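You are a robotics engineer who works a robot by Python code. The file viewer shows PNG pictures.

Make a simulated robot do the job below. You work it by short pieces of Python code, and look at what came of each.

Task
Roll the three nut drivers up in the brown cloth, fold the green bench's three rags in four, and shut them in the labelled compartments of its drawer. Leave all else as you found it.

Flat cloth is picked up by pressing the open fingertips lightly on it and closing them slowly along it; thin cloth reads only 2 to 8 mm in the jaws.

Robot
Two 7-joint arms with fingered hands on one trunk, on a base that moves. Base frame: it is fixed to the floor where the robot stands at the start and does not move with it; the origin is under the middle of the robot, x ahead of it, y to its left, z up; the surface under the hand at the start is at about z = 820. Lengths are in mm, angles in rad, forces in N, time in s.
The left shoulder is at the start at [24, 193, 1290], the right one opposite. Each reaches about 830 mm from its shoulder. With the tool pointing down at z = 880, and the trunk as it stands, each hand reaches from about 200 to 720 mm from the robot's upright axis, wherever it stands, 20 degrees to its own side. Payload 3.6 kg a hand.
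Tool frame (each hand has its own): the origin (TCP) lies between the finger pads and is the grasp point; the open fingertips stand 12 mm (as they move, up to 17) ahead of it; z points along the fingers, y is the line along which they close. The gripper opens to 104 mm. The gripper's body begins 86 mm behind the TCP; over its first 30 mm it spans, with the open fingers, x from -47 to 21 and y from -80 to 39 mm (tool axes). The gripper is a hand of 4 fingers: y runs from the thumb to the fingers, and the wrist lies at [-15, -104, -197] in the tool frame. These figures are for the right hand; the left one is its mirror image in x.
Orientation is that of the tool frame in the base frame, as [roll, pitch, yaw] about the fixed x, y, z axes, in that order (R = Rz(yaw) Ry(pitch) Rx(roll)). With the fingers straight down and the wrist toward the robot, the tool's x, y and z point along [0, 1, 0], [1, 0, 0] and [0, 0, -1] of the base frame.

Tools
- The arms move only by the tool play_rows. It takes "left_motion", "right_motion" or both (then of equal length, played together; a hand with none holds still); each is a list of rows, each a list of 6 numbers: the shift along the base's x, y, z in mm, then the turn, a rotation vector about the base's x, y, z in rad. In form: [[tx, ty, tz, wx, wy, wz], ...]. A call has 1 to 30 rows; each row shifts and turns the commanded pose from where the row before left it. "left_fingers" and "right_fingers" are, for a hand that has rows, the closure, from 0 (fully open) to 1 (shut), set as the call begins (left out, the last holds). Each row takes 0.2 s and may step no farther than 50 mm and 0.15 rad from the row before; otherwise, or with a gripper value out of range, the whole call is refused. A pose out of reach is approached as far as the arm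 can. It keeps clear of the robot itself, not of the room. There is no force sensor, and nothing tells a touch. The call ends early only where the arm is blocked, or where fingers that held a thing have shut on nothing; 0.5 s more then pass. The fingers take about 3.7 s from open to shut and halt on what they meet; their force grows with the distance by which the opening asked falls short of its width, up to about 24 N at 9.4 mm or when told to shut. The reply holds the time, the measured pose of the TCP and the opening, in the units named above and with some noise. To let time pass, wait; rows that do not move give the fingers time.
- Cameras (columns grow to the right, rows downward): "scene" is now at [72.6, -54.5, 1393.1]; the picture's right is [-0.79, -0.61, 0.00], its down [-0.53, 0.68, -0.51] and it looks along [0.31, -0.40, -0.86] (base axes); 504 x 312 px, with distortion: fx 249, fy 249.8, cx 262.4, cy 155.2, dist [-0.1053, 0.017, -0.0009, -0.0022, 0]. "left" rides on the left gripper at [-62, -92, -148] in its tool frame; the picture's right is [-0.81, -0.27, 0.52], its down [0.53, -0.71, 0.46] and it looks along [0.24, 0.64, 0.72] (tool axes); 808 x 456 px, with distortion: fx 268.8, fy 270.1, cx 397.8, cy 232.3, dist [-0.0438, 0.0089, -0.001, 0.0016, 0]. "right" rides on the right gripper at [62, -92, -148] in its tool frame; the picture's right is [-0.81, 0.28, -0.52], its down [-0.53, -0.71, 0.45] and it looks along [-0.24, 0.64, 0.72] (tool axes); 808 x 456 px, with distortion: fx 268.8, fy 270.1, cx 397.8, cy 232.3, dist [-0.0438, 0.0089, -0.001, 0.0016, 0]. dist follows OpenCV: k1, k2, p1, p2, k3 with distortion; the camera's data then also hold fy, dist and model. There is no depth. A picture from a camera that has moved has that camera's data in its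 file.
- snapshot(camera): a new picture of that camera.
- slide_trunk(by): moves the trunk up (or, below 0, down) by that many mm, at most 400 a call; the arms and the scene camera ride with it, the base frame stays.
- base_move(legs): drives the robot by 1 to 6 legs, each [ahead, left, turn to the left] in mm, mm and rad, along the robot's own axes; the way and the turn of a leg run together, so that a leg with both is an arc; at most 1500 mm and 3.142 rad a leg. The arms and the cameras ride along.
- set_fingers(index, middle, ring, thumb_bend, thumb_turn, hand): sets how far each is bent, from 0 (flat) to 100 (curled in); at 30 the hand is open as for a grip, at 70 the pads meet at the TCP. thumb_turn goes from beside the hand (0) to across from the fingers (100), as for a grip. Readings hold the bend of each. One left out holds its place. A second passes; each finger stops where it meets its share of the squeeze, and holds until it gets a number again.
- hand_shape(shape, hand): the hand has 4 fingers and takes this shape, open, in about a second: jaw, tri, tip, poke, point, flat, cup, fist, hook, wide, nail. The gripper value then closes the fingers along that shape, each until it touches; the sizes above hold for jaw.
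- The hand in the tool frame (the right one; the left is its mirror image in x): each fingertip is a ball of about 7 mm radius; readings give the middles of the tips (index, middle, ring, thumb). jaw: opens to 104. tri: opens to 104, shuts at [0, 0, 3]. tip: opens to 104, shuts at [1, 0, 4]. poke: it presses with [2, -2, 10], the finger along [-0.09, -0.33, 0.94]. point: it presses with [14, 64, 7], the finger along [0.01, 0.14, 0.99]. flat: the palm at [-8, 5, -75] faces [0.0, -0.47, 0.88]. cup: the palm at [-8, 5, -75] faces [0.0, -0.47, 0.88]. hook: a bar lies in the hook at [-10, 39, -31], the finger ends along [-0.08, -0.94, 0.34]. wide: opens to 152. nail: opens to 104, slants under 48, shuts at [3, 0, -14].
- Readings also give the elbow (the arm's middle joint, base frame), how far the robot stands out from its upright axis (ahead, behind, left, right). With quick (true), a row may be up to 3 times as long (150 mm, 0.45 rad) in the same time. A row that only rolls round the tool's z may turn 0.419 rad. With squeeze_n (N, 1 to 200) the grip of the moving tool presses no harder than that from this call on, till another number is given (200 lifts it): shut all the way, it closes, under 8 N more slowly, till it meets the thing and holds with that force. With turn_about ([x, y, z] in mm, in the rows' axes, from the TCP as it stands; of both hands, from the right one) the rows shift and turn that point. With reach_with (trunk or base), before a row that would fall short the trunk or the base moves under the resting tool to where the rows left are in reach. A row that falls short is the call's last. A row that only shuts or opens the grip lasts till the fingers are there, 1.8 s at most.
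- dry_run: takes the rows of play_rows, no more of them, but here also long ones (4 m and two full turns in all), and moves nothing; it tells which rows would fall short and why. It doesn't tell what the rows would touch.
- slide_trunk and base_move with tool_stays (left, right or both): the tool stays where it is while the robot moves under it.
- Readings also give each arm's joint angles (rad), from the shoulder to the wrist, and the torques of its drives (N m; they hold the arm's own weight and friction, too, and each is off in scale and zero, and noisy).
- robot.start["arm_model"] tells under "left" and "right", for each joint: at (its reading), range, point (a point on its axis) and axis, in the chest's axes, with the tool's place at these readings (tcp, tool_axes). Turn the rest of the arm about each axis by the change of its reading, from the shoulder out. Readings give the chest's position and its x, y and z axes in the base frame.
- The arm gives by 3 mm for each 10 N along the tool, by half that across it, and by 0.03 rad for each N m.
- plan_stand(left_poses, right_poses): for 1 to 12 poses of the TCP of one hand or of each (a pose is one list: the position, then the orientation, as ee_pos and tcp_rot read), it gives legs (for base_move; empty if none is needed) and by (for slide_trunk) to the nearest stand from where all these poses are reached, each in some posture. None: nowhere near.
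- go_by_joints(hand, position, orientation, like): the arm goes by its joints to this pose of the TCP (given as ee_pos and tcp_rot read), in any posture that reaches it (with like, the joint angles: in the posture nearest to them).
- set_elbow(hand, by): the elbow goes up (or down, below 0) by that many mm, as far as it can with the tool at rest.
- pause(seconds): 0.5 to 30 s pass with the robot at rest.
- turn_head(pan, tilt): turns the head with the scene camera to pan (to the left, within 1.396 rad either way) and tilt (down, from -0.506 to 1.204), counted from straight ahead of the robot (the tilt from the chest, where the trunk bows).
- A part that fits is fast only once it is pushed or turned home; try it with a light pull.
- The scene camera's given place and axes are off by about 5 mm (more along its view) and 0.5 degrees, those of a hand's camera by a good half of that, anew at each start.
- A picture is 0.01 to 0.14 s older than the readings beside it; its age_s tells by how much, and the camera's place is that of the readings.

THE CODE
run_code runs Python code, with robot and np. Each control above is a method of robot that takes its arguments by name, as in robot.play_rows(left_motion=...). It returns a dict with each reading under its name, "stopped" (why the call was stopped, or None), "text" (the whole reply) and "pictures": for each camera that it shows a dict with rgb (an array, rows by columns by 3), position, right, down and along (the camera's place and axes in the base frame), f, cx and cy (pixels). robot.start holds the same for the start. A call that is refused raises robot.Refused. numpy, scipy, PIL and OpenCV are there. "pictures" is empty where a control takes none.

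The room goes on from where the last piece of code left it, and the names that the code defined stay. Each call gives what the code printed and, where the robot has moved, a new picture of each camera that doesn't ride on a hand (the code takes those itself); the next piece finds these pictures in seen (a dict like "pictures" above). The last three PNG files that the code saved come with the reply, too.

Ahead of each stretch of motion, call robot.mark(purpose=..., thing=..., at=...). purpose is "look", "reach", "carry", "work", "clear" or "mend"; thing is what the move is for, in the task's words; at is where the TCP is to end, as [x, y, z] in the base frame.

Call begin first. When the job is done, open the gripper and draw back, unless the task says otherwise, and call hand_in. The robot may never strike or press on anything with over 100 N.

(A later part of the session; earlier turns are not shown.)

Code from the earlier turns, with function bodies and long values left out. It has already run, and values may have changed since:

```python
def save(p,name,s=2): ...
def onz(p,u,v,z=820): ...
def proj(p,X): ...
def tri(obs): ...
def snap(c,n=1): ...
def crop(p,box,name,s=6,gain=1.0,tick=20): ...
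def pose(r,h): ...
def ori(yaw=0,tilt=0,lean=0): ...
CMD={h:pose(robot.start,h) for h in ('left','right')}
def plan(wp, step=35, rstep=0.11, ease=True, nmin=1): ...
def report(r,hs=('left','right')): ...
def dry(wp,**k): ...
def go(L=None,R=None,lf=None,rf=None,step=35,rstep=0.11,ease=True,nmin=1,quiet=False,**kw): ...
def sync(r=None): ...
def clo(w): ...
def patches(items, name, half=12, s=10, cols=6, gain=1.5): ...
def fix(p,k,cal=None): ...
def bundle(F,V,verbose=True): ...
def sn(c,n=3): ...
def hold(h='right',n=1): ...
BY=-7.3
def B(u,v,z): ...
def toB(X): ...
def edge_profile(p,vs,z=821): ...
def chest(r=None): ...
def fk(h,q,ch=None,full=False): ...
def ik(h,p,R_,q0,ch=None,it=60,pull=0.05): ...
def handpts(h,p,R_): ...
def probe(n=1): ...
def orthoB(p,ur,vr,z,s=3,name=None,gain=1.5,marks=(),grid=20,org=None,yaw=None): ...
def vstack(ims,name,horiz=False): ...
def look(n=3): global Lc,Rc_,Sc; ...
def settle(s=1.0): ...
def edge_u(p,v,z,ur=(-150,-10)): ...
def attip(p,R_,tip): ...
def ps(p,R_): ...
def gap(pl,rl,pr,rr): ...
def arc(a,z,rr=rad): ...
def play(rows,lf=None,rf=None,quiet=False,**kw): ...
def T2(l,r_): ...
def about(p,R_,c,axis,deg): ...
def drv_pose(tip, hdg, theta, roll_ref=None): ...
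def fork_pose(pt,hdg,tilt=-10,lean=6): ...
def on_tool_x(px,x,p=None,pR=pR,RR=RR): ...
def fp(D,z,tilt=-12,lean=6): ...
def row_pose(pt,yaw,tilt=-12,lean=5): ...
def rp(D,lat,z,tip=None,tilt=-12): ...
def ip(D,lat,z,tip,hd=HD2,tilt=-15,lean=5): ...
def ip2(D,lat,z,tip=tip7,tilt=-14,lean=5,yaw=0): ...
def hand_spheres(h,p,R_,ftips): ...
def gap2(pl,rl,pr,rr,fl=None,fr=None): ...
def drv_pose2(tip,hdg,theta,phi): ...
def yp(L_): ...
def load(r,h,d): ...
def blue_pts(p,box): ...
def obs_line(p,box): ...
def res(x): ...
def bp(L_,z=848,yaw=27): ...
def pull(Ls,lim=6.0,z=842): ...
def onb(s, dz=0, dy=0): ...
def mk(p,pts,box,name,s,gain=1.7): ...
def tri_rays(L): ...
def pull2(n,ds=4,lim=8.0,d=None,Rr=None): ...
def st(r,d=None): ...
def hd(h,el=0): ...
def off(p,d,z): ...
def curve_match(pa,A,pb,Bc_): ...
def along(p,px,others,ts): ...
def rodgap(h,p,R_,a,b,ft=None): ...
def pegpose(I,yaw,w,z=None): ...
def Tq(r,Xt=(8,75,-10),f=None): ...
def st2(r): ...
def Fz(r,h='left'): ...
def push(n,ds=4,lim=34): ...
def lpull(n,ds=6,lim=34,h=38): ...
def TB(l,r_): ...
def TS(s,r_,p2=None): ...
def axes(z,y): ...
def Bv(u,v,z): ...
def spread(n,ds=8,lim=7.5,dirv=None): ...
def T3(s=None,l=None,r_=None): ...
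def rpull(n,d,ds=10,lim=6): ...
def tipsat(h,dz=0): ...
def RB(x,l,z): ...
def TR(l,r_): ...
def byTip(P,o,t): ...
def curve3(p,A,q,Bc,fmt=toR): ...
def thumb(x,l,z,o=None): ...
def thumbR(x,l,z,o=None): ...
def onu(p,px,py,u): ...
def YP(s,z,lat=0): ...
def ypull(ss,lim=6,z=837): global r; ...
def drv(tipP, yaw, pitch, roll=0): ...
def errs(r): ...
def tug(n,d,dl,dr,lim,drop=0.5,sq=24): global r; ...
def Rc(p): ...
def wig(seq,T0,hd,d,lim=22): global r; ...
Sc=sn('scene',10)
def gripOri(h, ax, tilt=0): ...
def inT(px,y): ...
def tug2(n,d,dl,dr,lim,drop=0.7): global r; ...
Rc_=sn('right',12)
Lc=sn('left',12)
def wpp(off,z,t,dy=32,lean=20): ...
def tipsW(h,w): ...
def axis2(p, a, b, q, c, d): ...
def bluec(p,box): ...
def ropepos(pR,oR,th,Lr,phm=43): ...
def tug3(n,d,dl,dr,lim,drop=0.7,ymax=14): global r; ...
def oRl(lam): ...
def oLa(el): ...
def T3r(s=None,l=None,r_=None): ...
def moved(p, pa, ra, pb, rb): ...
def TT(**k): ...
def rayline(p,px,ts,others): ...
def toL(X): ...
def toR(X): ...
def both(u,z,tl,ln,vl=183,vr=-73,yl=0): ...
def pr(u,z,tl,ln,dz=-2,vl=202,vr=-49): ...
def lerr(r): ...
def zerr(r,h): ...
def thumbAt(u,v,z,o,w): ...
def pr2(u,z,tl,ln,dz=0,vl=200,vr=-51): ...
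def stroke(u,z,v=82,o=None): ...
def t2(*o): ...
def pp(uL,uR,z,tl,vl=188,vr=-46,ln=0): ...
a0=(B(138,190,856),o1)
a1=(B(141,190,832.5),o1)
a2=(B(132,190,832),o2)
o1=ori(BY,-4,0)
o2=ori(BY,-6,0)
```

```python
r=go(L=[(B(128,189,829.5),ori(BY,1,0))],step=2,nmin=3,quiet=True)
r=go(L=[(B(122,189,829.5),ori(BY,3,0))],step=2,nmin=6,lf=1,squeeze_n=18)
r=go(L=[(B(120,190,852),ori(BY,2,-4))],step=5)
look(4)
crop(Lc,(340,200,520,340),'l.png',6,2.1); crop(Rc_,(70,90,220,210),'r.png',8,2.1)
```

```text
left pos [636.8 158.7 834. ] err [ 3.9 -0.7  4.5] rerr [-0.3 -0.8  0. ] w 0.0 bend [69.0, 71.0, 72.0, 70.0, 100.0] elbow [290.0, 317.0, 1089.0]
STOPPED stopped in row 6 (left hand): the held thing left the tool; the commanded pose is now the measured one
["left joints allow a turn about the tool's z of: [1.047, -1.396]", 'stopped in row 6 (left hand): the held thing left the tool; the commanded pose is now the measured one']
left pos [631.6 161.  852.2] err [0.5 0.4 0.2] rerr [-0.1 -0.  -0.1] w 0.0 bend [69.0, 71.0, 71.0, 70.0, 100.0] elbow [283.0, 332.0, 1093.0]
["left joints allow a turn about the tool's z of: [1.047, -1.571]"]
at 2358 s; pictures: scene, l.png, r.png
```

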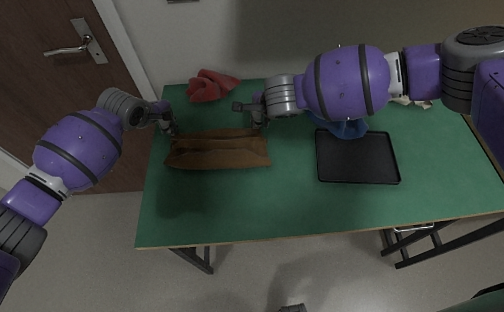

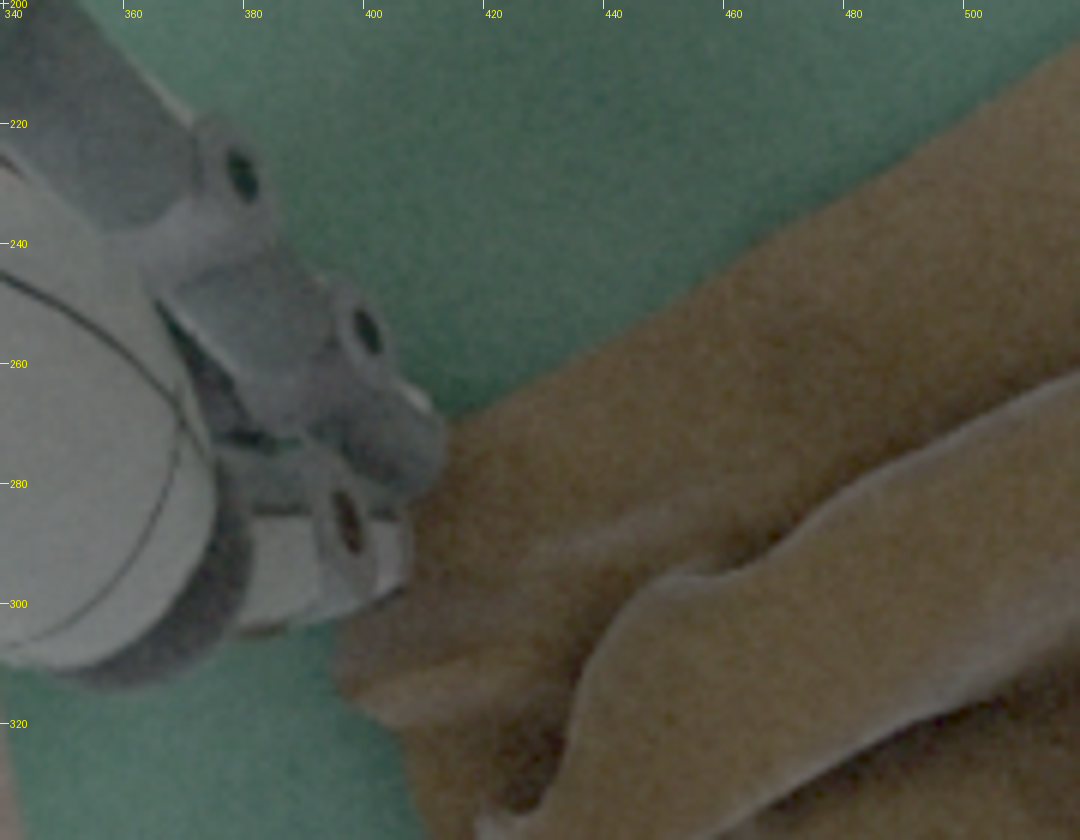

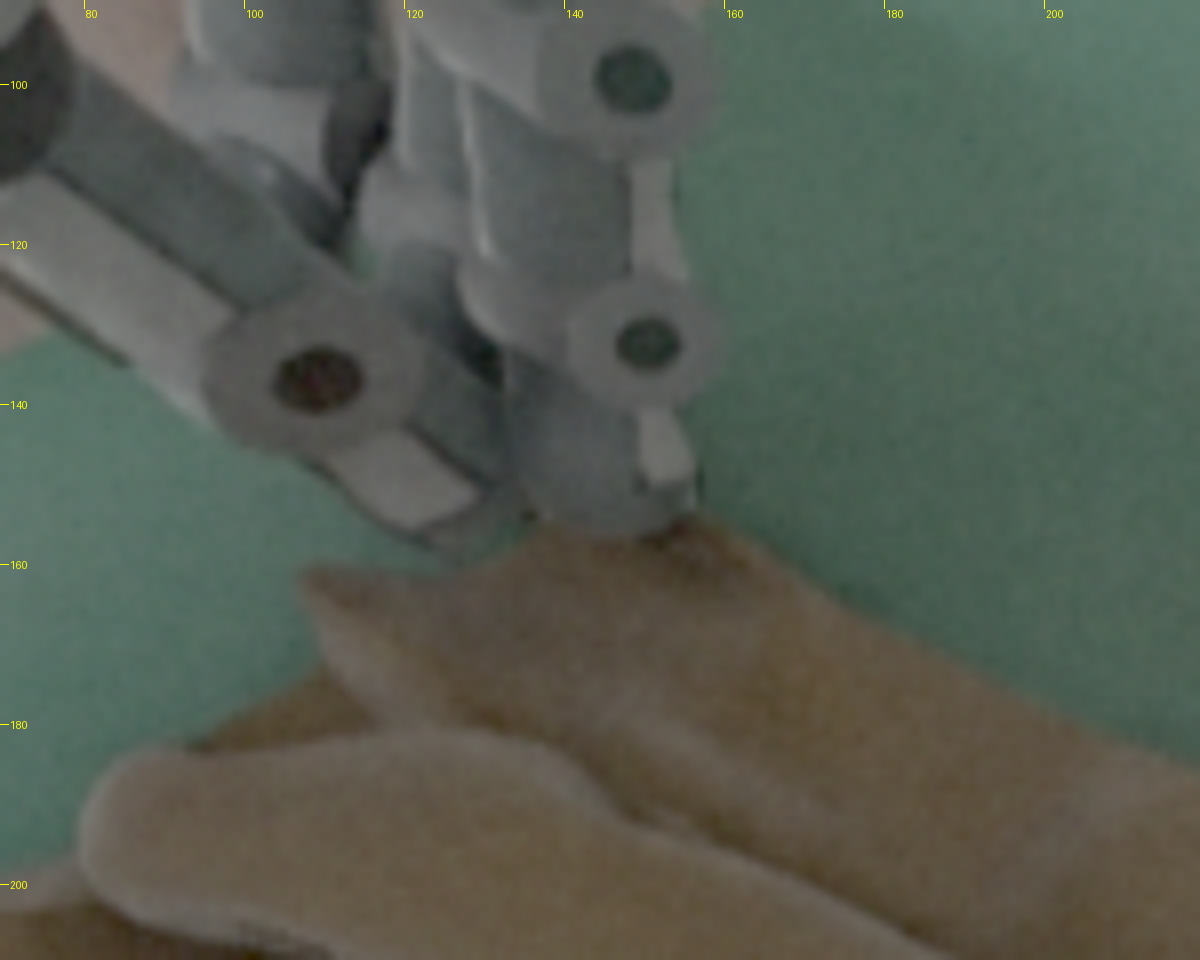

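```python
print('ridge tip',t2((Rc_,(107,161)),(Lc,(395,314))))
print('ridge in',t2((Rc_,(120,178)),(Lc,(425,312))))
print('inner end',t2((Rc_,(80,192)),(Lc,(420,340))))
print('inner bump',t2((Rc_,(135,182)),(Lc,(452,296))))
# hem height by epipolar match
def hemz(c1,pts1,c2,poly2):
    poly=np.array(poly2,float)
    for q in pts1:
        best=None
        for z in np.arange(818,870,0.5):
            X=onz(c1,q[0],q[1],z); p=proj(c2,X)
            y=np.interp(p[0],poly[:,0],poly[:,1]); e=abs(y-p[1])
            if best is None or e<best[0]: best=(e,toB(X).round())
        print(q,best)
crop(Lc,(360,130,760,380),'l.png',3,2.1); crop(Rc_,(40,100,440,350),'r.png',3,2.1)
```

```text
ridge tip (array([112., 205., 828.]), array([0.8, 0.8]))
ridge in (array([101., 182., 832.]), array([1.1, 1.1]))
inner end (array([ 82., 192., 831.]), array([2.6, 2.6]))
inner bump (array([ 96., 158., 848.]), array([1.3, 1.3]))
at 2358 s; pictures: l.png, r.png
```

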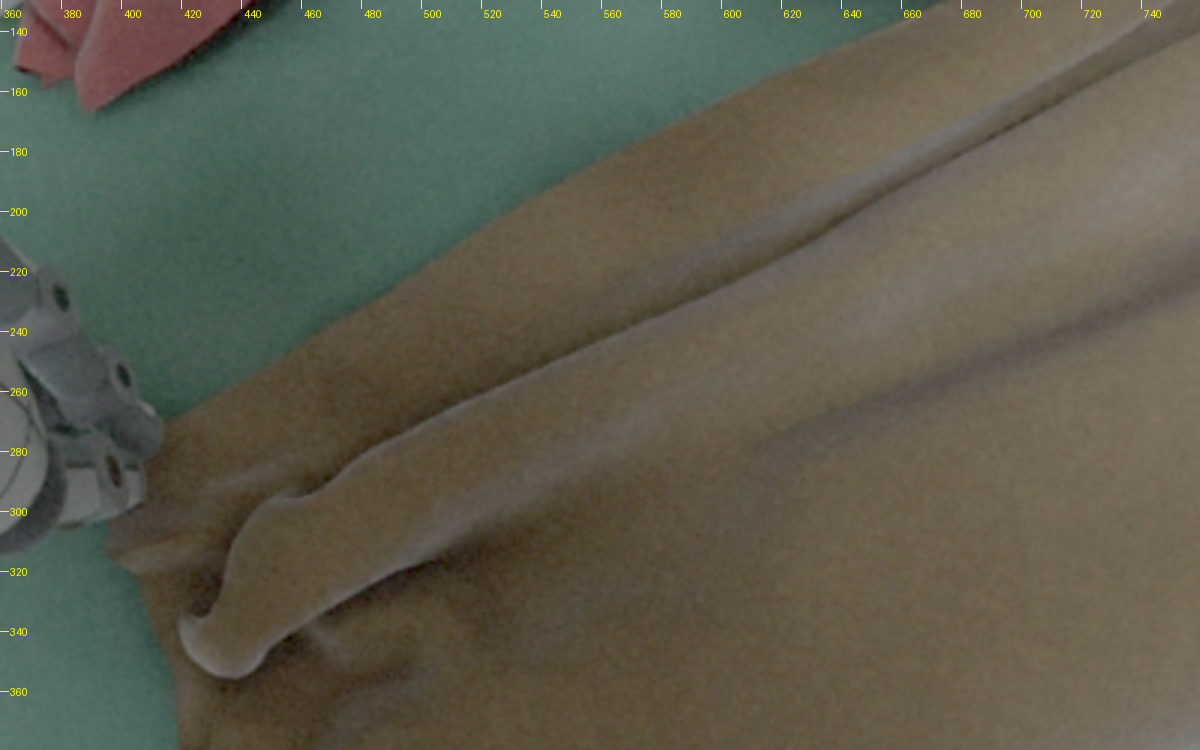

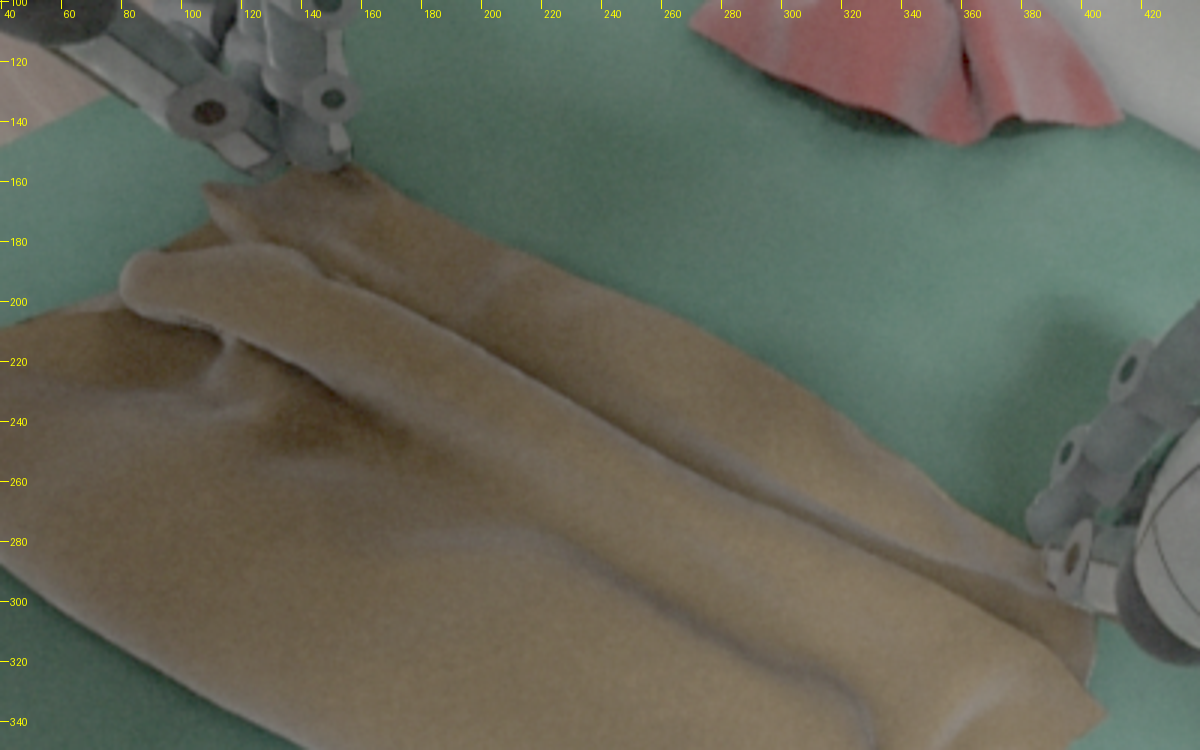

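```python
o1=ori(BY,-2,0)
def thU(u,v,z,o,w): 
    p=B(u,v,z)+ (w/2+8.3)*(o.apply([0,1,0])*[1,1,0]); return (p,o)
r=go(L=[thU(107,191,846,o1,40)],step=3,nmin=8,lf=clo(40),quiet=True)
r=go(L=[thU(107,191,832,o1,40)],step=4)
r=go(L=[thU(108,191,830.8,o1,18)],step=2,nmin=6,lf=clo(18),squeeze_n=12)
look(4)
crop(Lc,(340,200,520,340),'l.png',6,2.1); crop(Rc_,(70,90,220,210),'r.png',8,2.1)
```

```text
left pos [647.3 160.  833.6] err [0.9 0.3 1.6] rerr [-0.1  0.  -0.1] w 40.3 bend [54.0, 55.0, 54.0, 54.0, 100.0] elbow [285.0, 316.0, 1084.0]
["left joints allow a turn about the tool's z of: [1.047, -1.396]"]
left pos [636.7 161.4 831.1] err [0.3 0.5 0.3] rerr [-0.1  0.1 -0.1] w 18.5 bend [71.0, 66.0, 67.0, 64.0, 100.0] elbow [278.0, 323.0, 1081.0]
["left joints allow a turn about the tool's z of: [1.047, -1.571]"]
at 2363 s; pictures: scene, l.png, r.png
```

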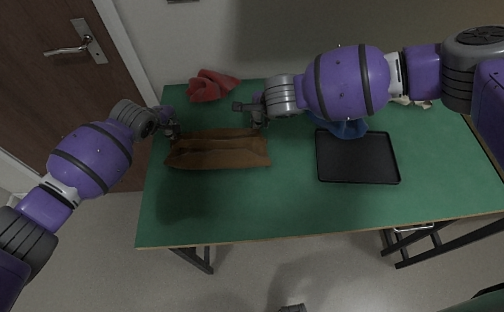

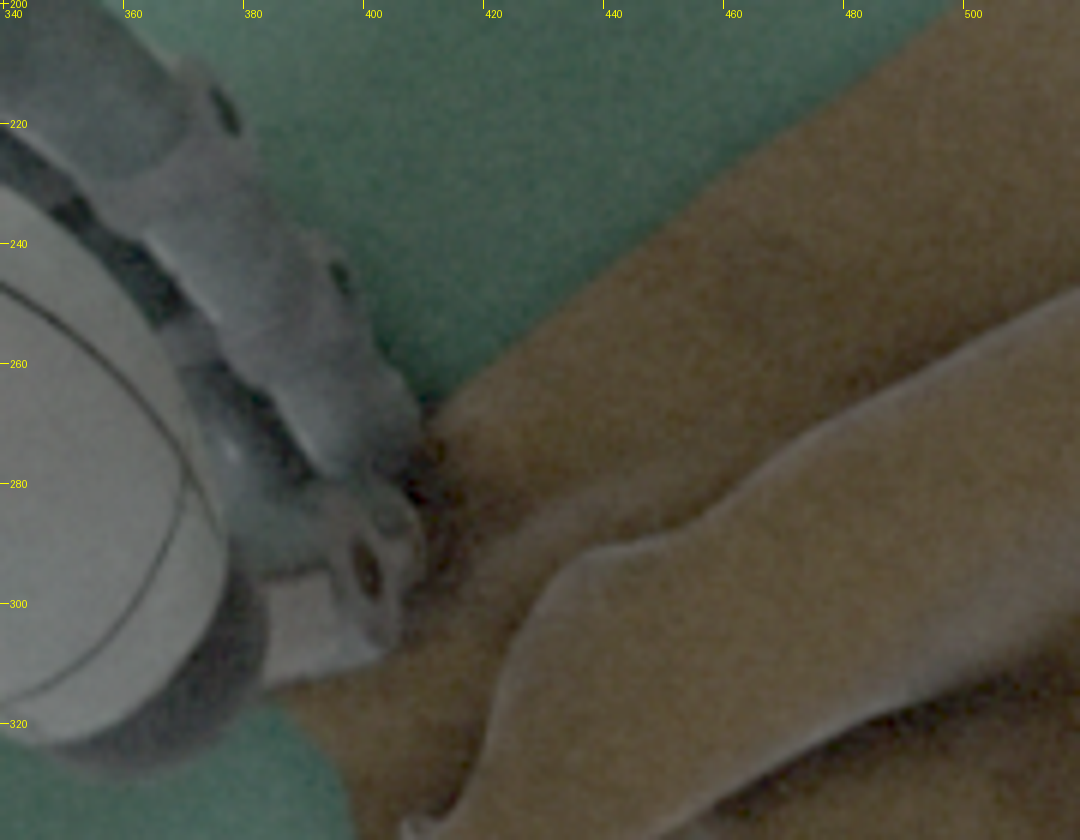

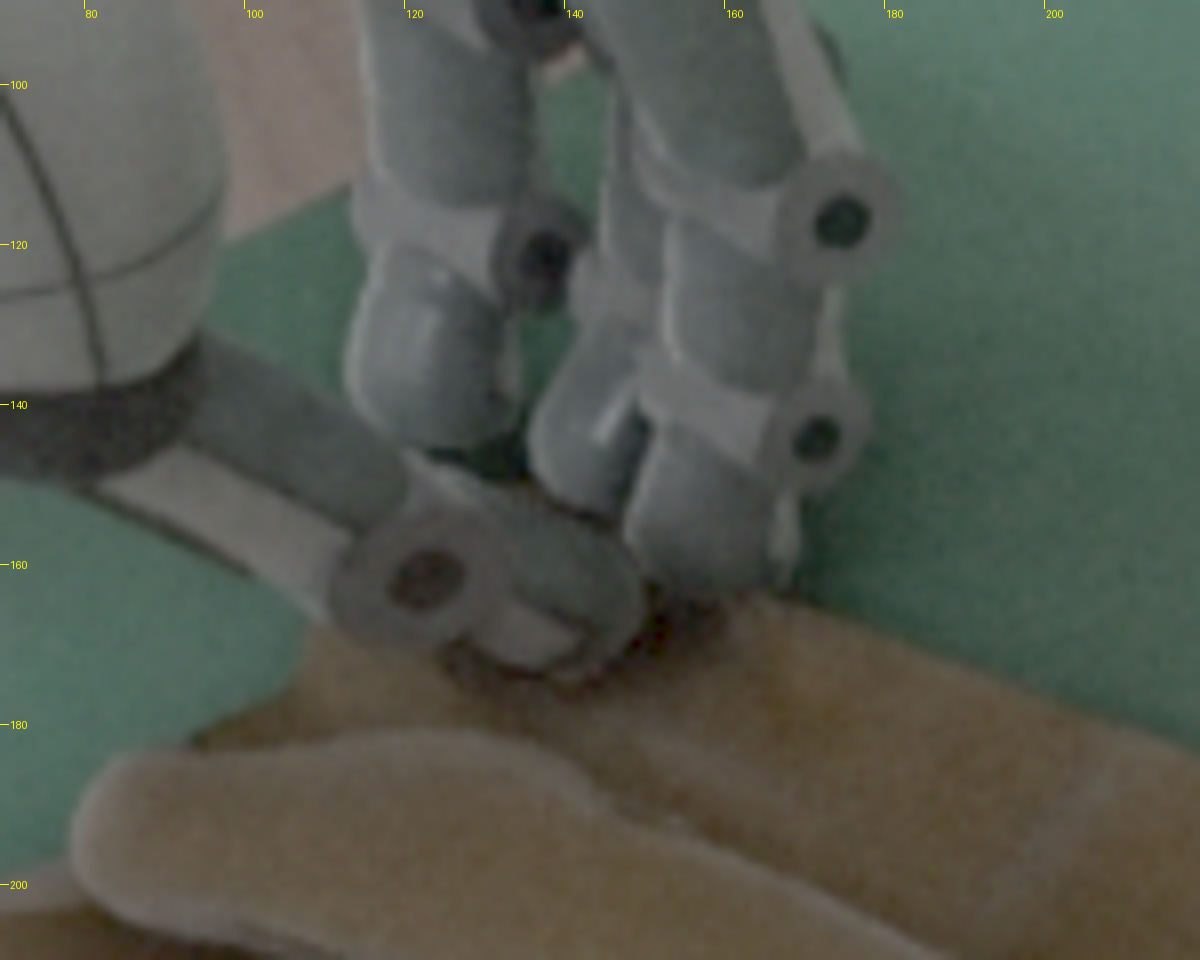

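```python
o1=ori(BY-88,0,0)
W=[(B(124,191,862),ori(BY-10,-2,0)),(B(123,165,862),ori(BY-70,0,0)),(B(122,160,846),o1)]
d_=dry({'left':W+[(B(122,160,833),o1),(B(122,140,831),o1)]},step=12); print(gap2(*W[-1],*CMD['right']))
if 'every row' in d_['text']:
    robot.mark(purpose='mend',thing='brown cloth',at=B(122,160,833).tolist())
    r=go(L=W,step=12,lf=clo(50),quiet=True)
    r=go(L=[(B(122,160,833),o1)],step=4)
    look(4)
    save(Lc,'l.png',1); crop(Rc_,(70,70,290,250),'r.png',5,2.1)
```

```text
dry 21 left hand would fall short: row 17, 18 (row 17: the arm is stretched; short by 7.0 mm and 0.087 rad; the last pose is in reach with the trunk moved by -100.0 mm; with reach_with the robot looks for a place from which the rows are in reach)
left fingertips at the last pose, as now bent (base frame): [[621.0, 104.0, 828.0], [637.0, 98.0, 827.0], [654.0, 101.0, 830.0], [627.0, 119.0, 829.0]]
(np.float64(152.2), 7, 0)
at 2363 s; pictures: scene
```

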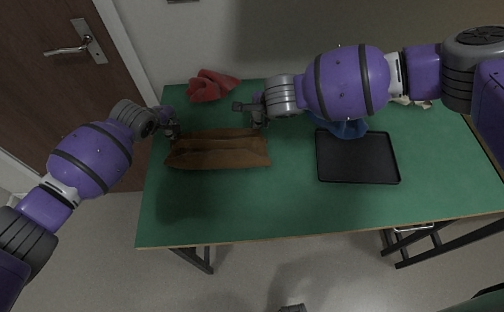

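```python
for ps,ln in [(-88,8),(-80,8),(-88,14),(-75,12)]:
    o1=ori(BY+ps,0,ln)
    W=[(B(124,191,862),ori(BY-10,-2,0)),(B(123,165,862),ori(BY+ps+15,0,ln)),(B(122,160,846),o1)]
    d_=dry({'left':W+[(B(122,160,833),o1),(B(122,140,831),o1)]},step=12)
    if 'every row' in d_['text']: break
print(ps,ln)
if 'every row' in d_['text']:
    robot.mark(purpose='mend',thing='brown cloth',at=B(122,160,833).tolist())
    r=go(L=W,step=12,lf=clo(50),quiet=True)
    r=go(L=[(B(122,160,833.5),o1)],step=4)
    print([np.round(toB(t)) for t in tipsat('left')])
    look(4)
    save(Lc,'l.png',1); crop(Rc_,(70,70,290,250),'r.png',5,2.1)
```

```text
dry 21 left hand would fall short: row 19 (row 19: the arm is stretched; short by 5.0 mm and 0.0 rad; another posture of the arm reaches the last pose; with reach_with the robot looks for a place from which the rows are in reach)
left fingertips at the last pose, as now bent (base frame): [[622.0, 104.0, 828.0], [637.0, 98.0, 829.0], [654.0, 101.0, 834.0], [627.0, 119.0, 829.0]]
dry 20 every row is in reach
left fingertips at the last pose, as now bent (base frame): [[623.0, 103.0, 828.0], [639.0, 100.0, 829.0], [655.0, 105.0, 834.0], [626.0, 119.0, 829.0]]
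-80 8
left pos [629.8 131.1 833.5] err [0.6 0.5 0. ] rerr [-0.3 -0.   0.1] w 49.0 bend [51.0, 51.0, 51.0, 53.0, 100.0] elbow [341.0, 263.0, 1128.0]
["left joints allow a turn about the tool's z of: [0.0, -3.142]"]
[array([122., 128., 828.]), array([139., 130., 831.]), array([155., 134., 838.]), array([116., 192., 832.])]
at 2367 s; pictures: scene, l.png, r.png
```

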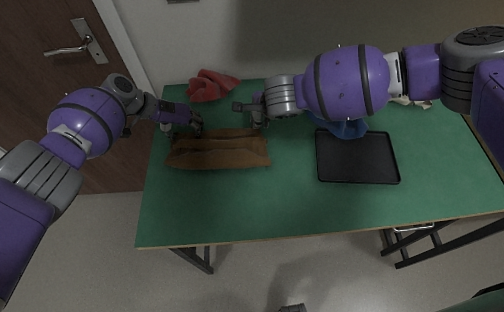

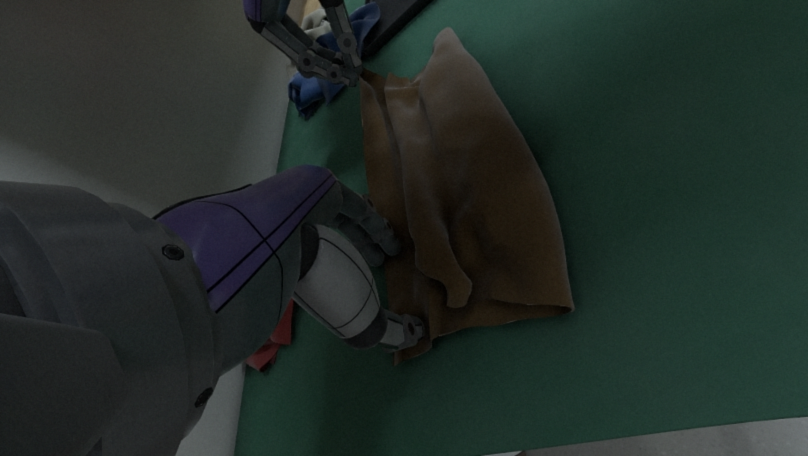

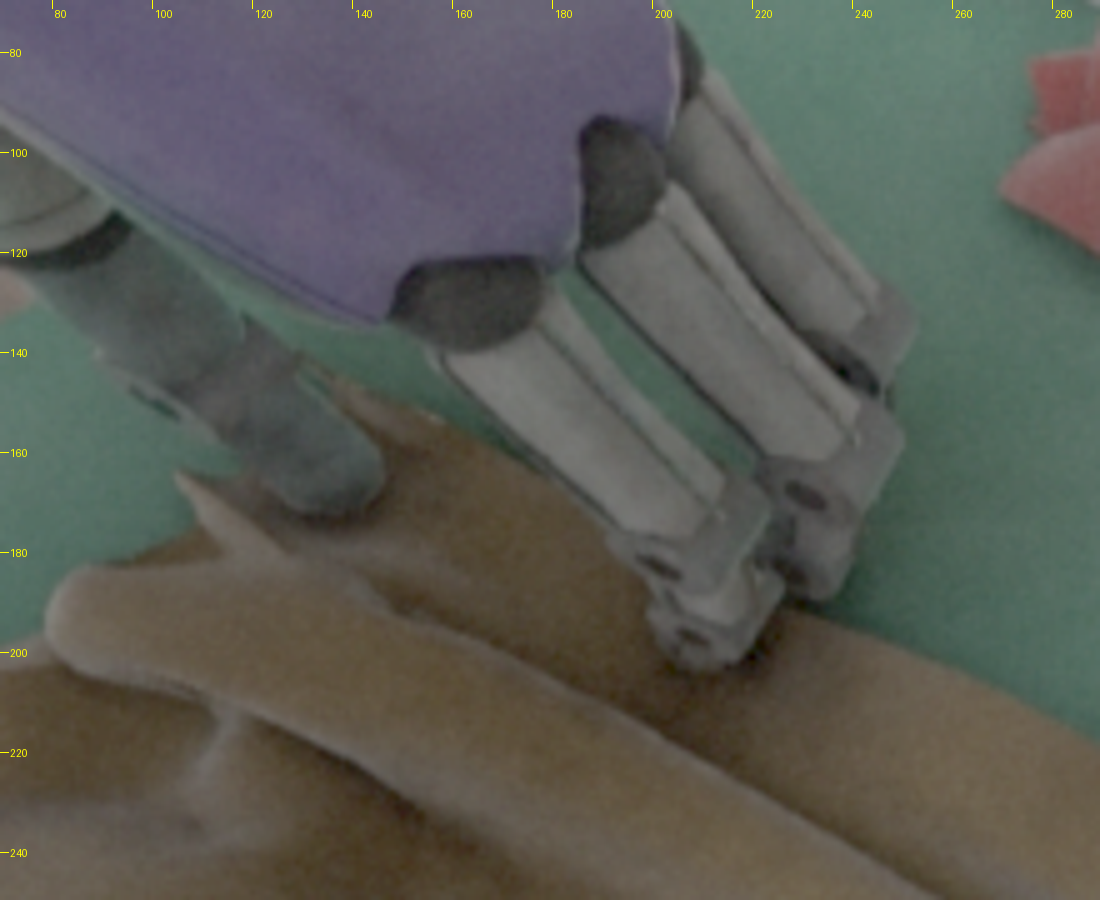

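```python
o1=ori(BY-80,-3.2,8)
r=go(L=[(B(122,160,829.8),o1)],step=2,nmin=3)
r=go(L=[(B(123,150,829.3),ori(BY-80,-4.5,8))],step=2,nmin=8,lf=clo(20),squeeze_n=16)
print([np.round(toB(t)) for t in tipsat('left')])
look(4)
crop(Lc,(340,200,520,380),'l.png',5,2.1); crop(Rc_,(70,70,290,250),'r.png',5,2.1)
```

```text
left pos [630.3 130.8 833.9] err [1.1 0.2 4.1] rerr [0.2 0.2 0.2] w 49.8 bend [51.0, 51.0, 51.0, 50.0, 100.0] elbow [344.0, 255.0, 1131.0]
["left joints allow a turn about the tool's z of: [0.0, -0.698]"]
left pos [630.5 121.1 832.1] err [1.5 0.5 2.8] rerr [-0.  -0.1  0.1] w 9.8 bend [71.0, 70.0, 71.0, 63.0, 100.0] elbow [344.0, 252.0, 1128.0]
["left joints allow a turn about the tool's z of: [0.0, -0.698]"]
[array([118., 145., 825.]), array([135., 144., 828.]), array([150., 152., 833.]), array([120., 161., 827.])]
at 2371 s; pictures: scene, l.png, r.png
```

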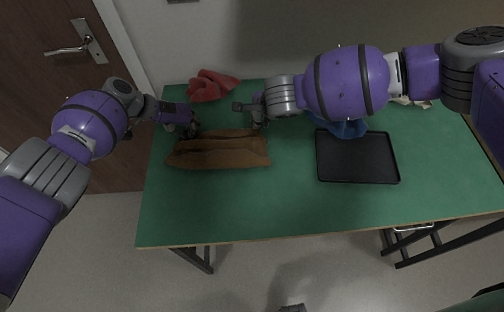

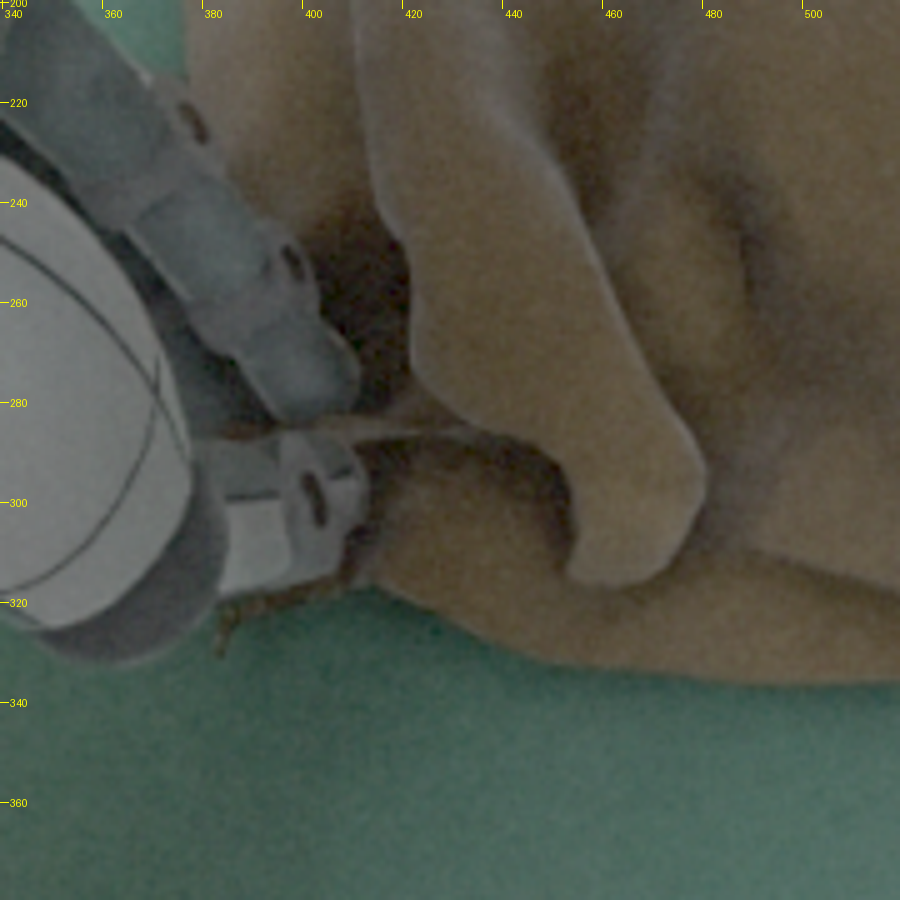

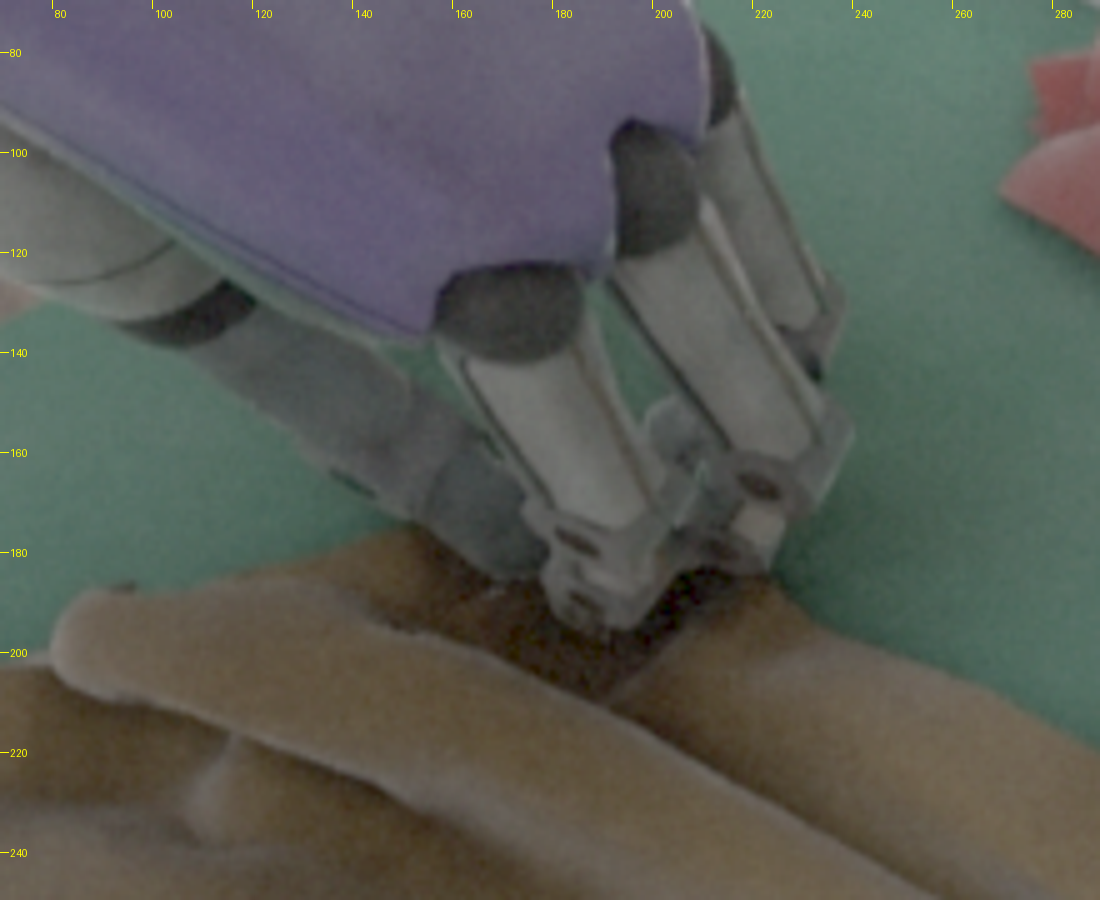

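```python
r=go(L=[(B(123,150,831),ori(BY-80,-4.5,8))],step=2,nmin=5,lf=1,squeeze_n=20)
robot.mark(purpose='work',thing='brown cloth',at=B(100,156,880).tolist())
r=go(L=[(B(119,152,852),ori(BY-76,-5,8)),(B(100,156,880),ori(BY-68,-8,4))],step=8)
look(4)
save(Lc,'l.png',1); crop(Rc_,(30,100,470,440),'r.png',3,1.9); orthoB(Sc,(-40,180),(-110,260),835,3,'s.png')
```

```text
left pos [629.7 121.5 833.1] err [0.7 0.9 2.1] rerr [-0.   0.   0.1] w 0.0 bend [70.0, 72.0, 72.0, 67.0, 100.0] elbow [343.0, 253.0, 1128.0]
["left joints allow a turn about the tool's z of: [0.0, -0.698]"]
left pos [607.2 130.5 879.2] err [ 0.3  1.1 -0.8] rerr [-0.2  0.1 -0. ] w 0.0 bend [70.0, 71.0, 72.0, 69.0, 100.0] elbow [303.0, 335.0, 1117.0]
["left joints allow a turn about the tool's z of: [0.524, -3.491]"]
at 2374 s; pictures: scene, l.png, r.png, s.png
```

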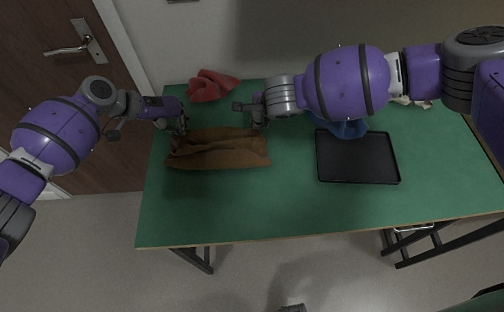

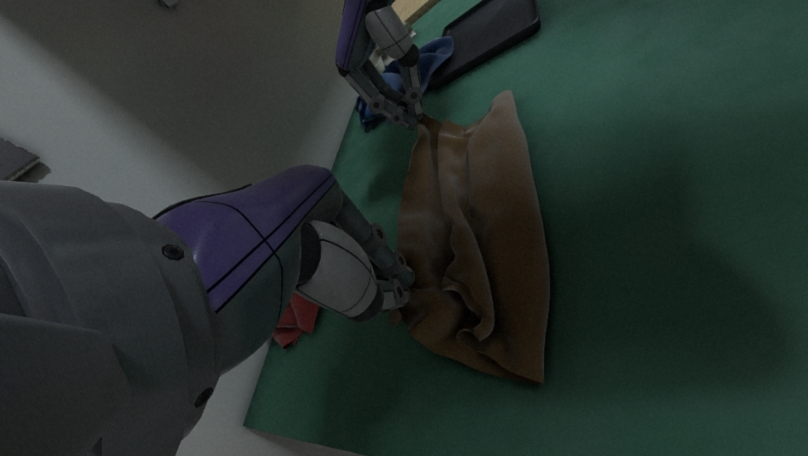

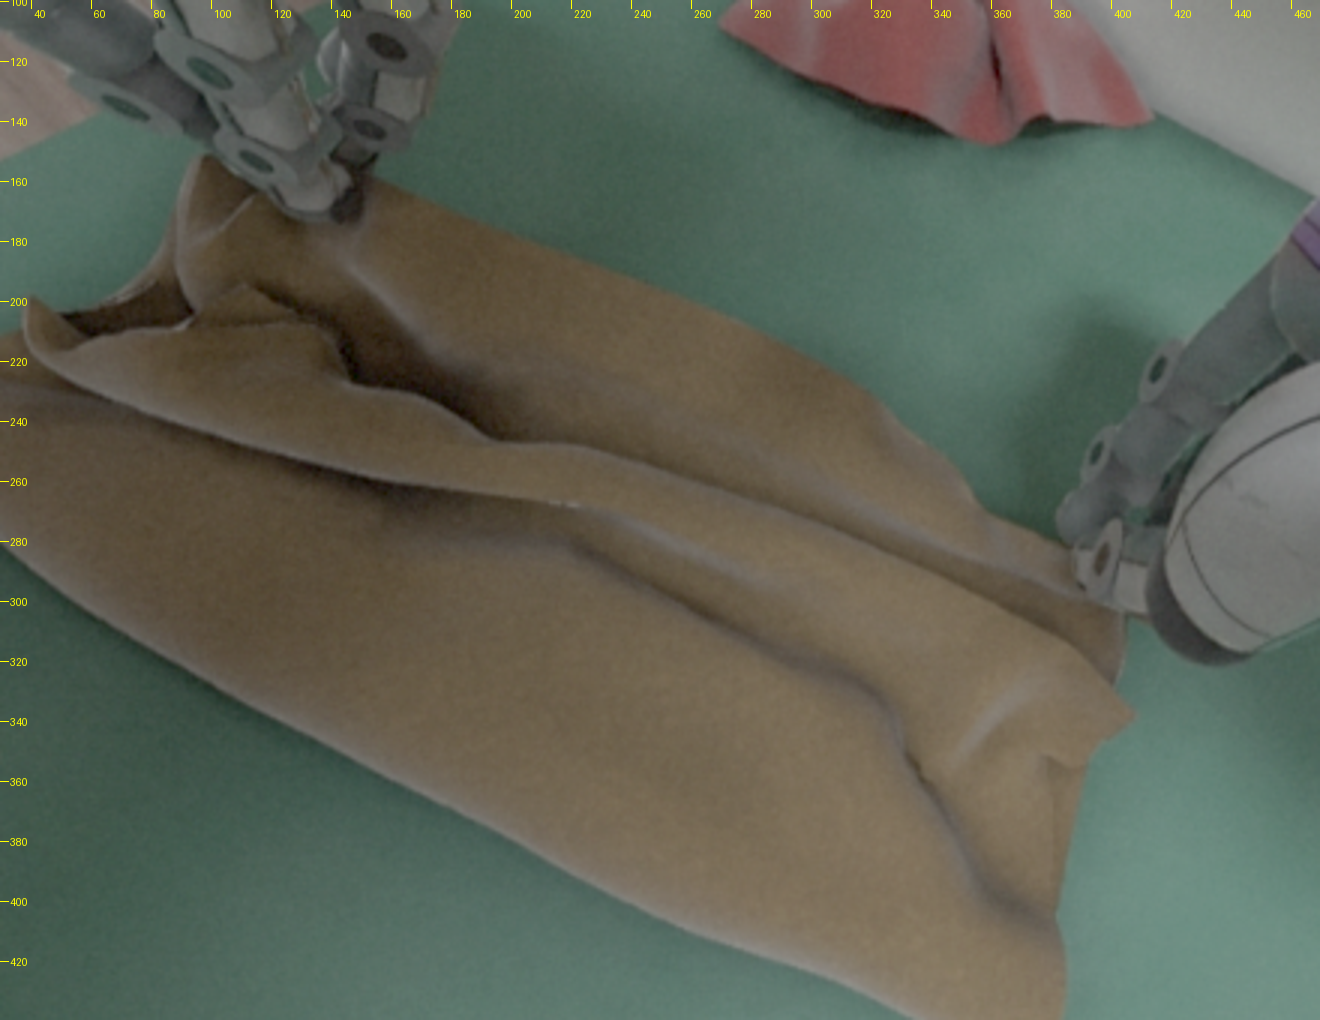

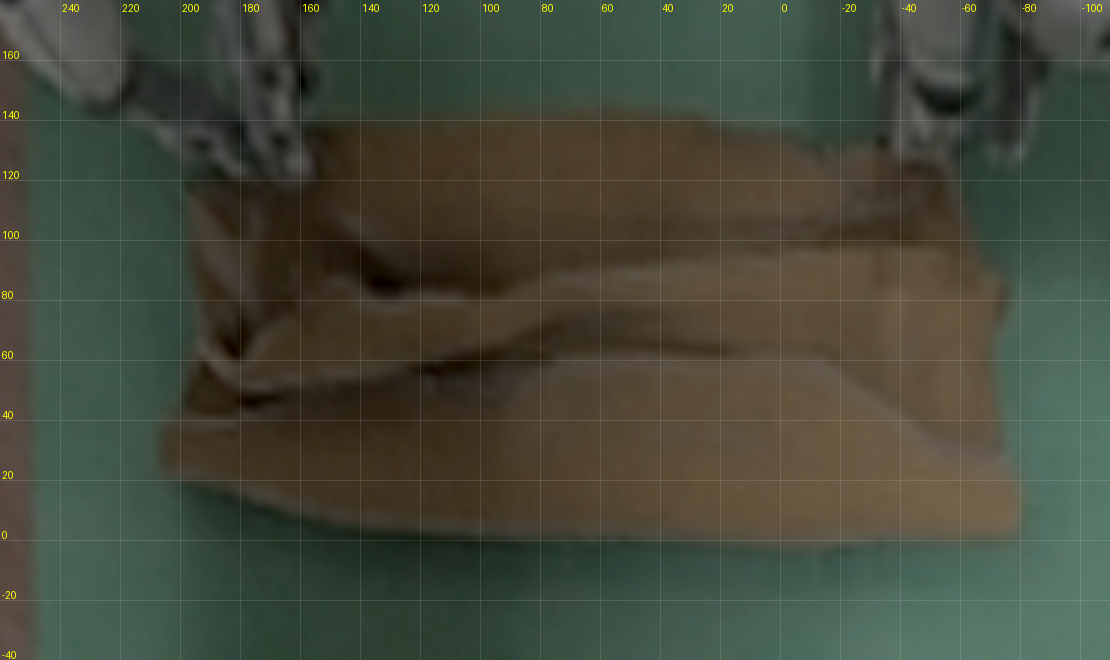

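```python
def wall(f,sl,oL,oR,vl=160,vr=-49,gL=127,gR=132):
    s=np.radians(sl)
    return (B(f+(gL-f)*np.cos(s),vl,822+(gL-f)*np.sin(s)),oL),(B(f+(gR-f)*np.cos(s),vr,822+(gR-f)*np.sin(s)),oR)
oL=ori(BY-62,-8,2); oR=ori(BY,2,12)
a,b=wall(22,52,oL,oR); print(toB(a[0]),toB(b[0]))
robot.mark(purpose='work',thing='brown cloth',at=a[0].tolist())
r=go(L=[a],R=[b],step=5)
look(4)
crop(Lc,(340,60,640,456),'l.png',3,2.1); crop(Rc_,(30,130,470,456),'r.png',3,1.9); orthoB(Sc,(-60,160),(-110,260),835,3,'s.png')
```

```text
[ 86.64445491 160.         904.74112913] [ 89.72276229 -49.         908.6811829 ]
left pos [594.6 135.3 904. ] err [ 0.4  0.2 -0.7] rerr [-0.1  0.2 -0.1] w 0.0 bend [70.0, 71.0, 72.0, 69.0, 100.0] elbow [288.0, 362.0, 1124.0]
right pos [570.5 -72.4 909. ] err [-0.2  0.2  0.3] rerr [-0.  -0.1  0.2] w 1.1 bend [70.0, 71.0, 71.0, 70.0, 100.0] elbow [344.0, -349.0, 1221.0]
["left joints allow a turn about the tool's z of: [0.873, -3.491]", "right joints allow a turn about the tool's z of: [2.094, -2.269]"]
at 2377 s; pictures: scene, l.png, r.png, s.png
```

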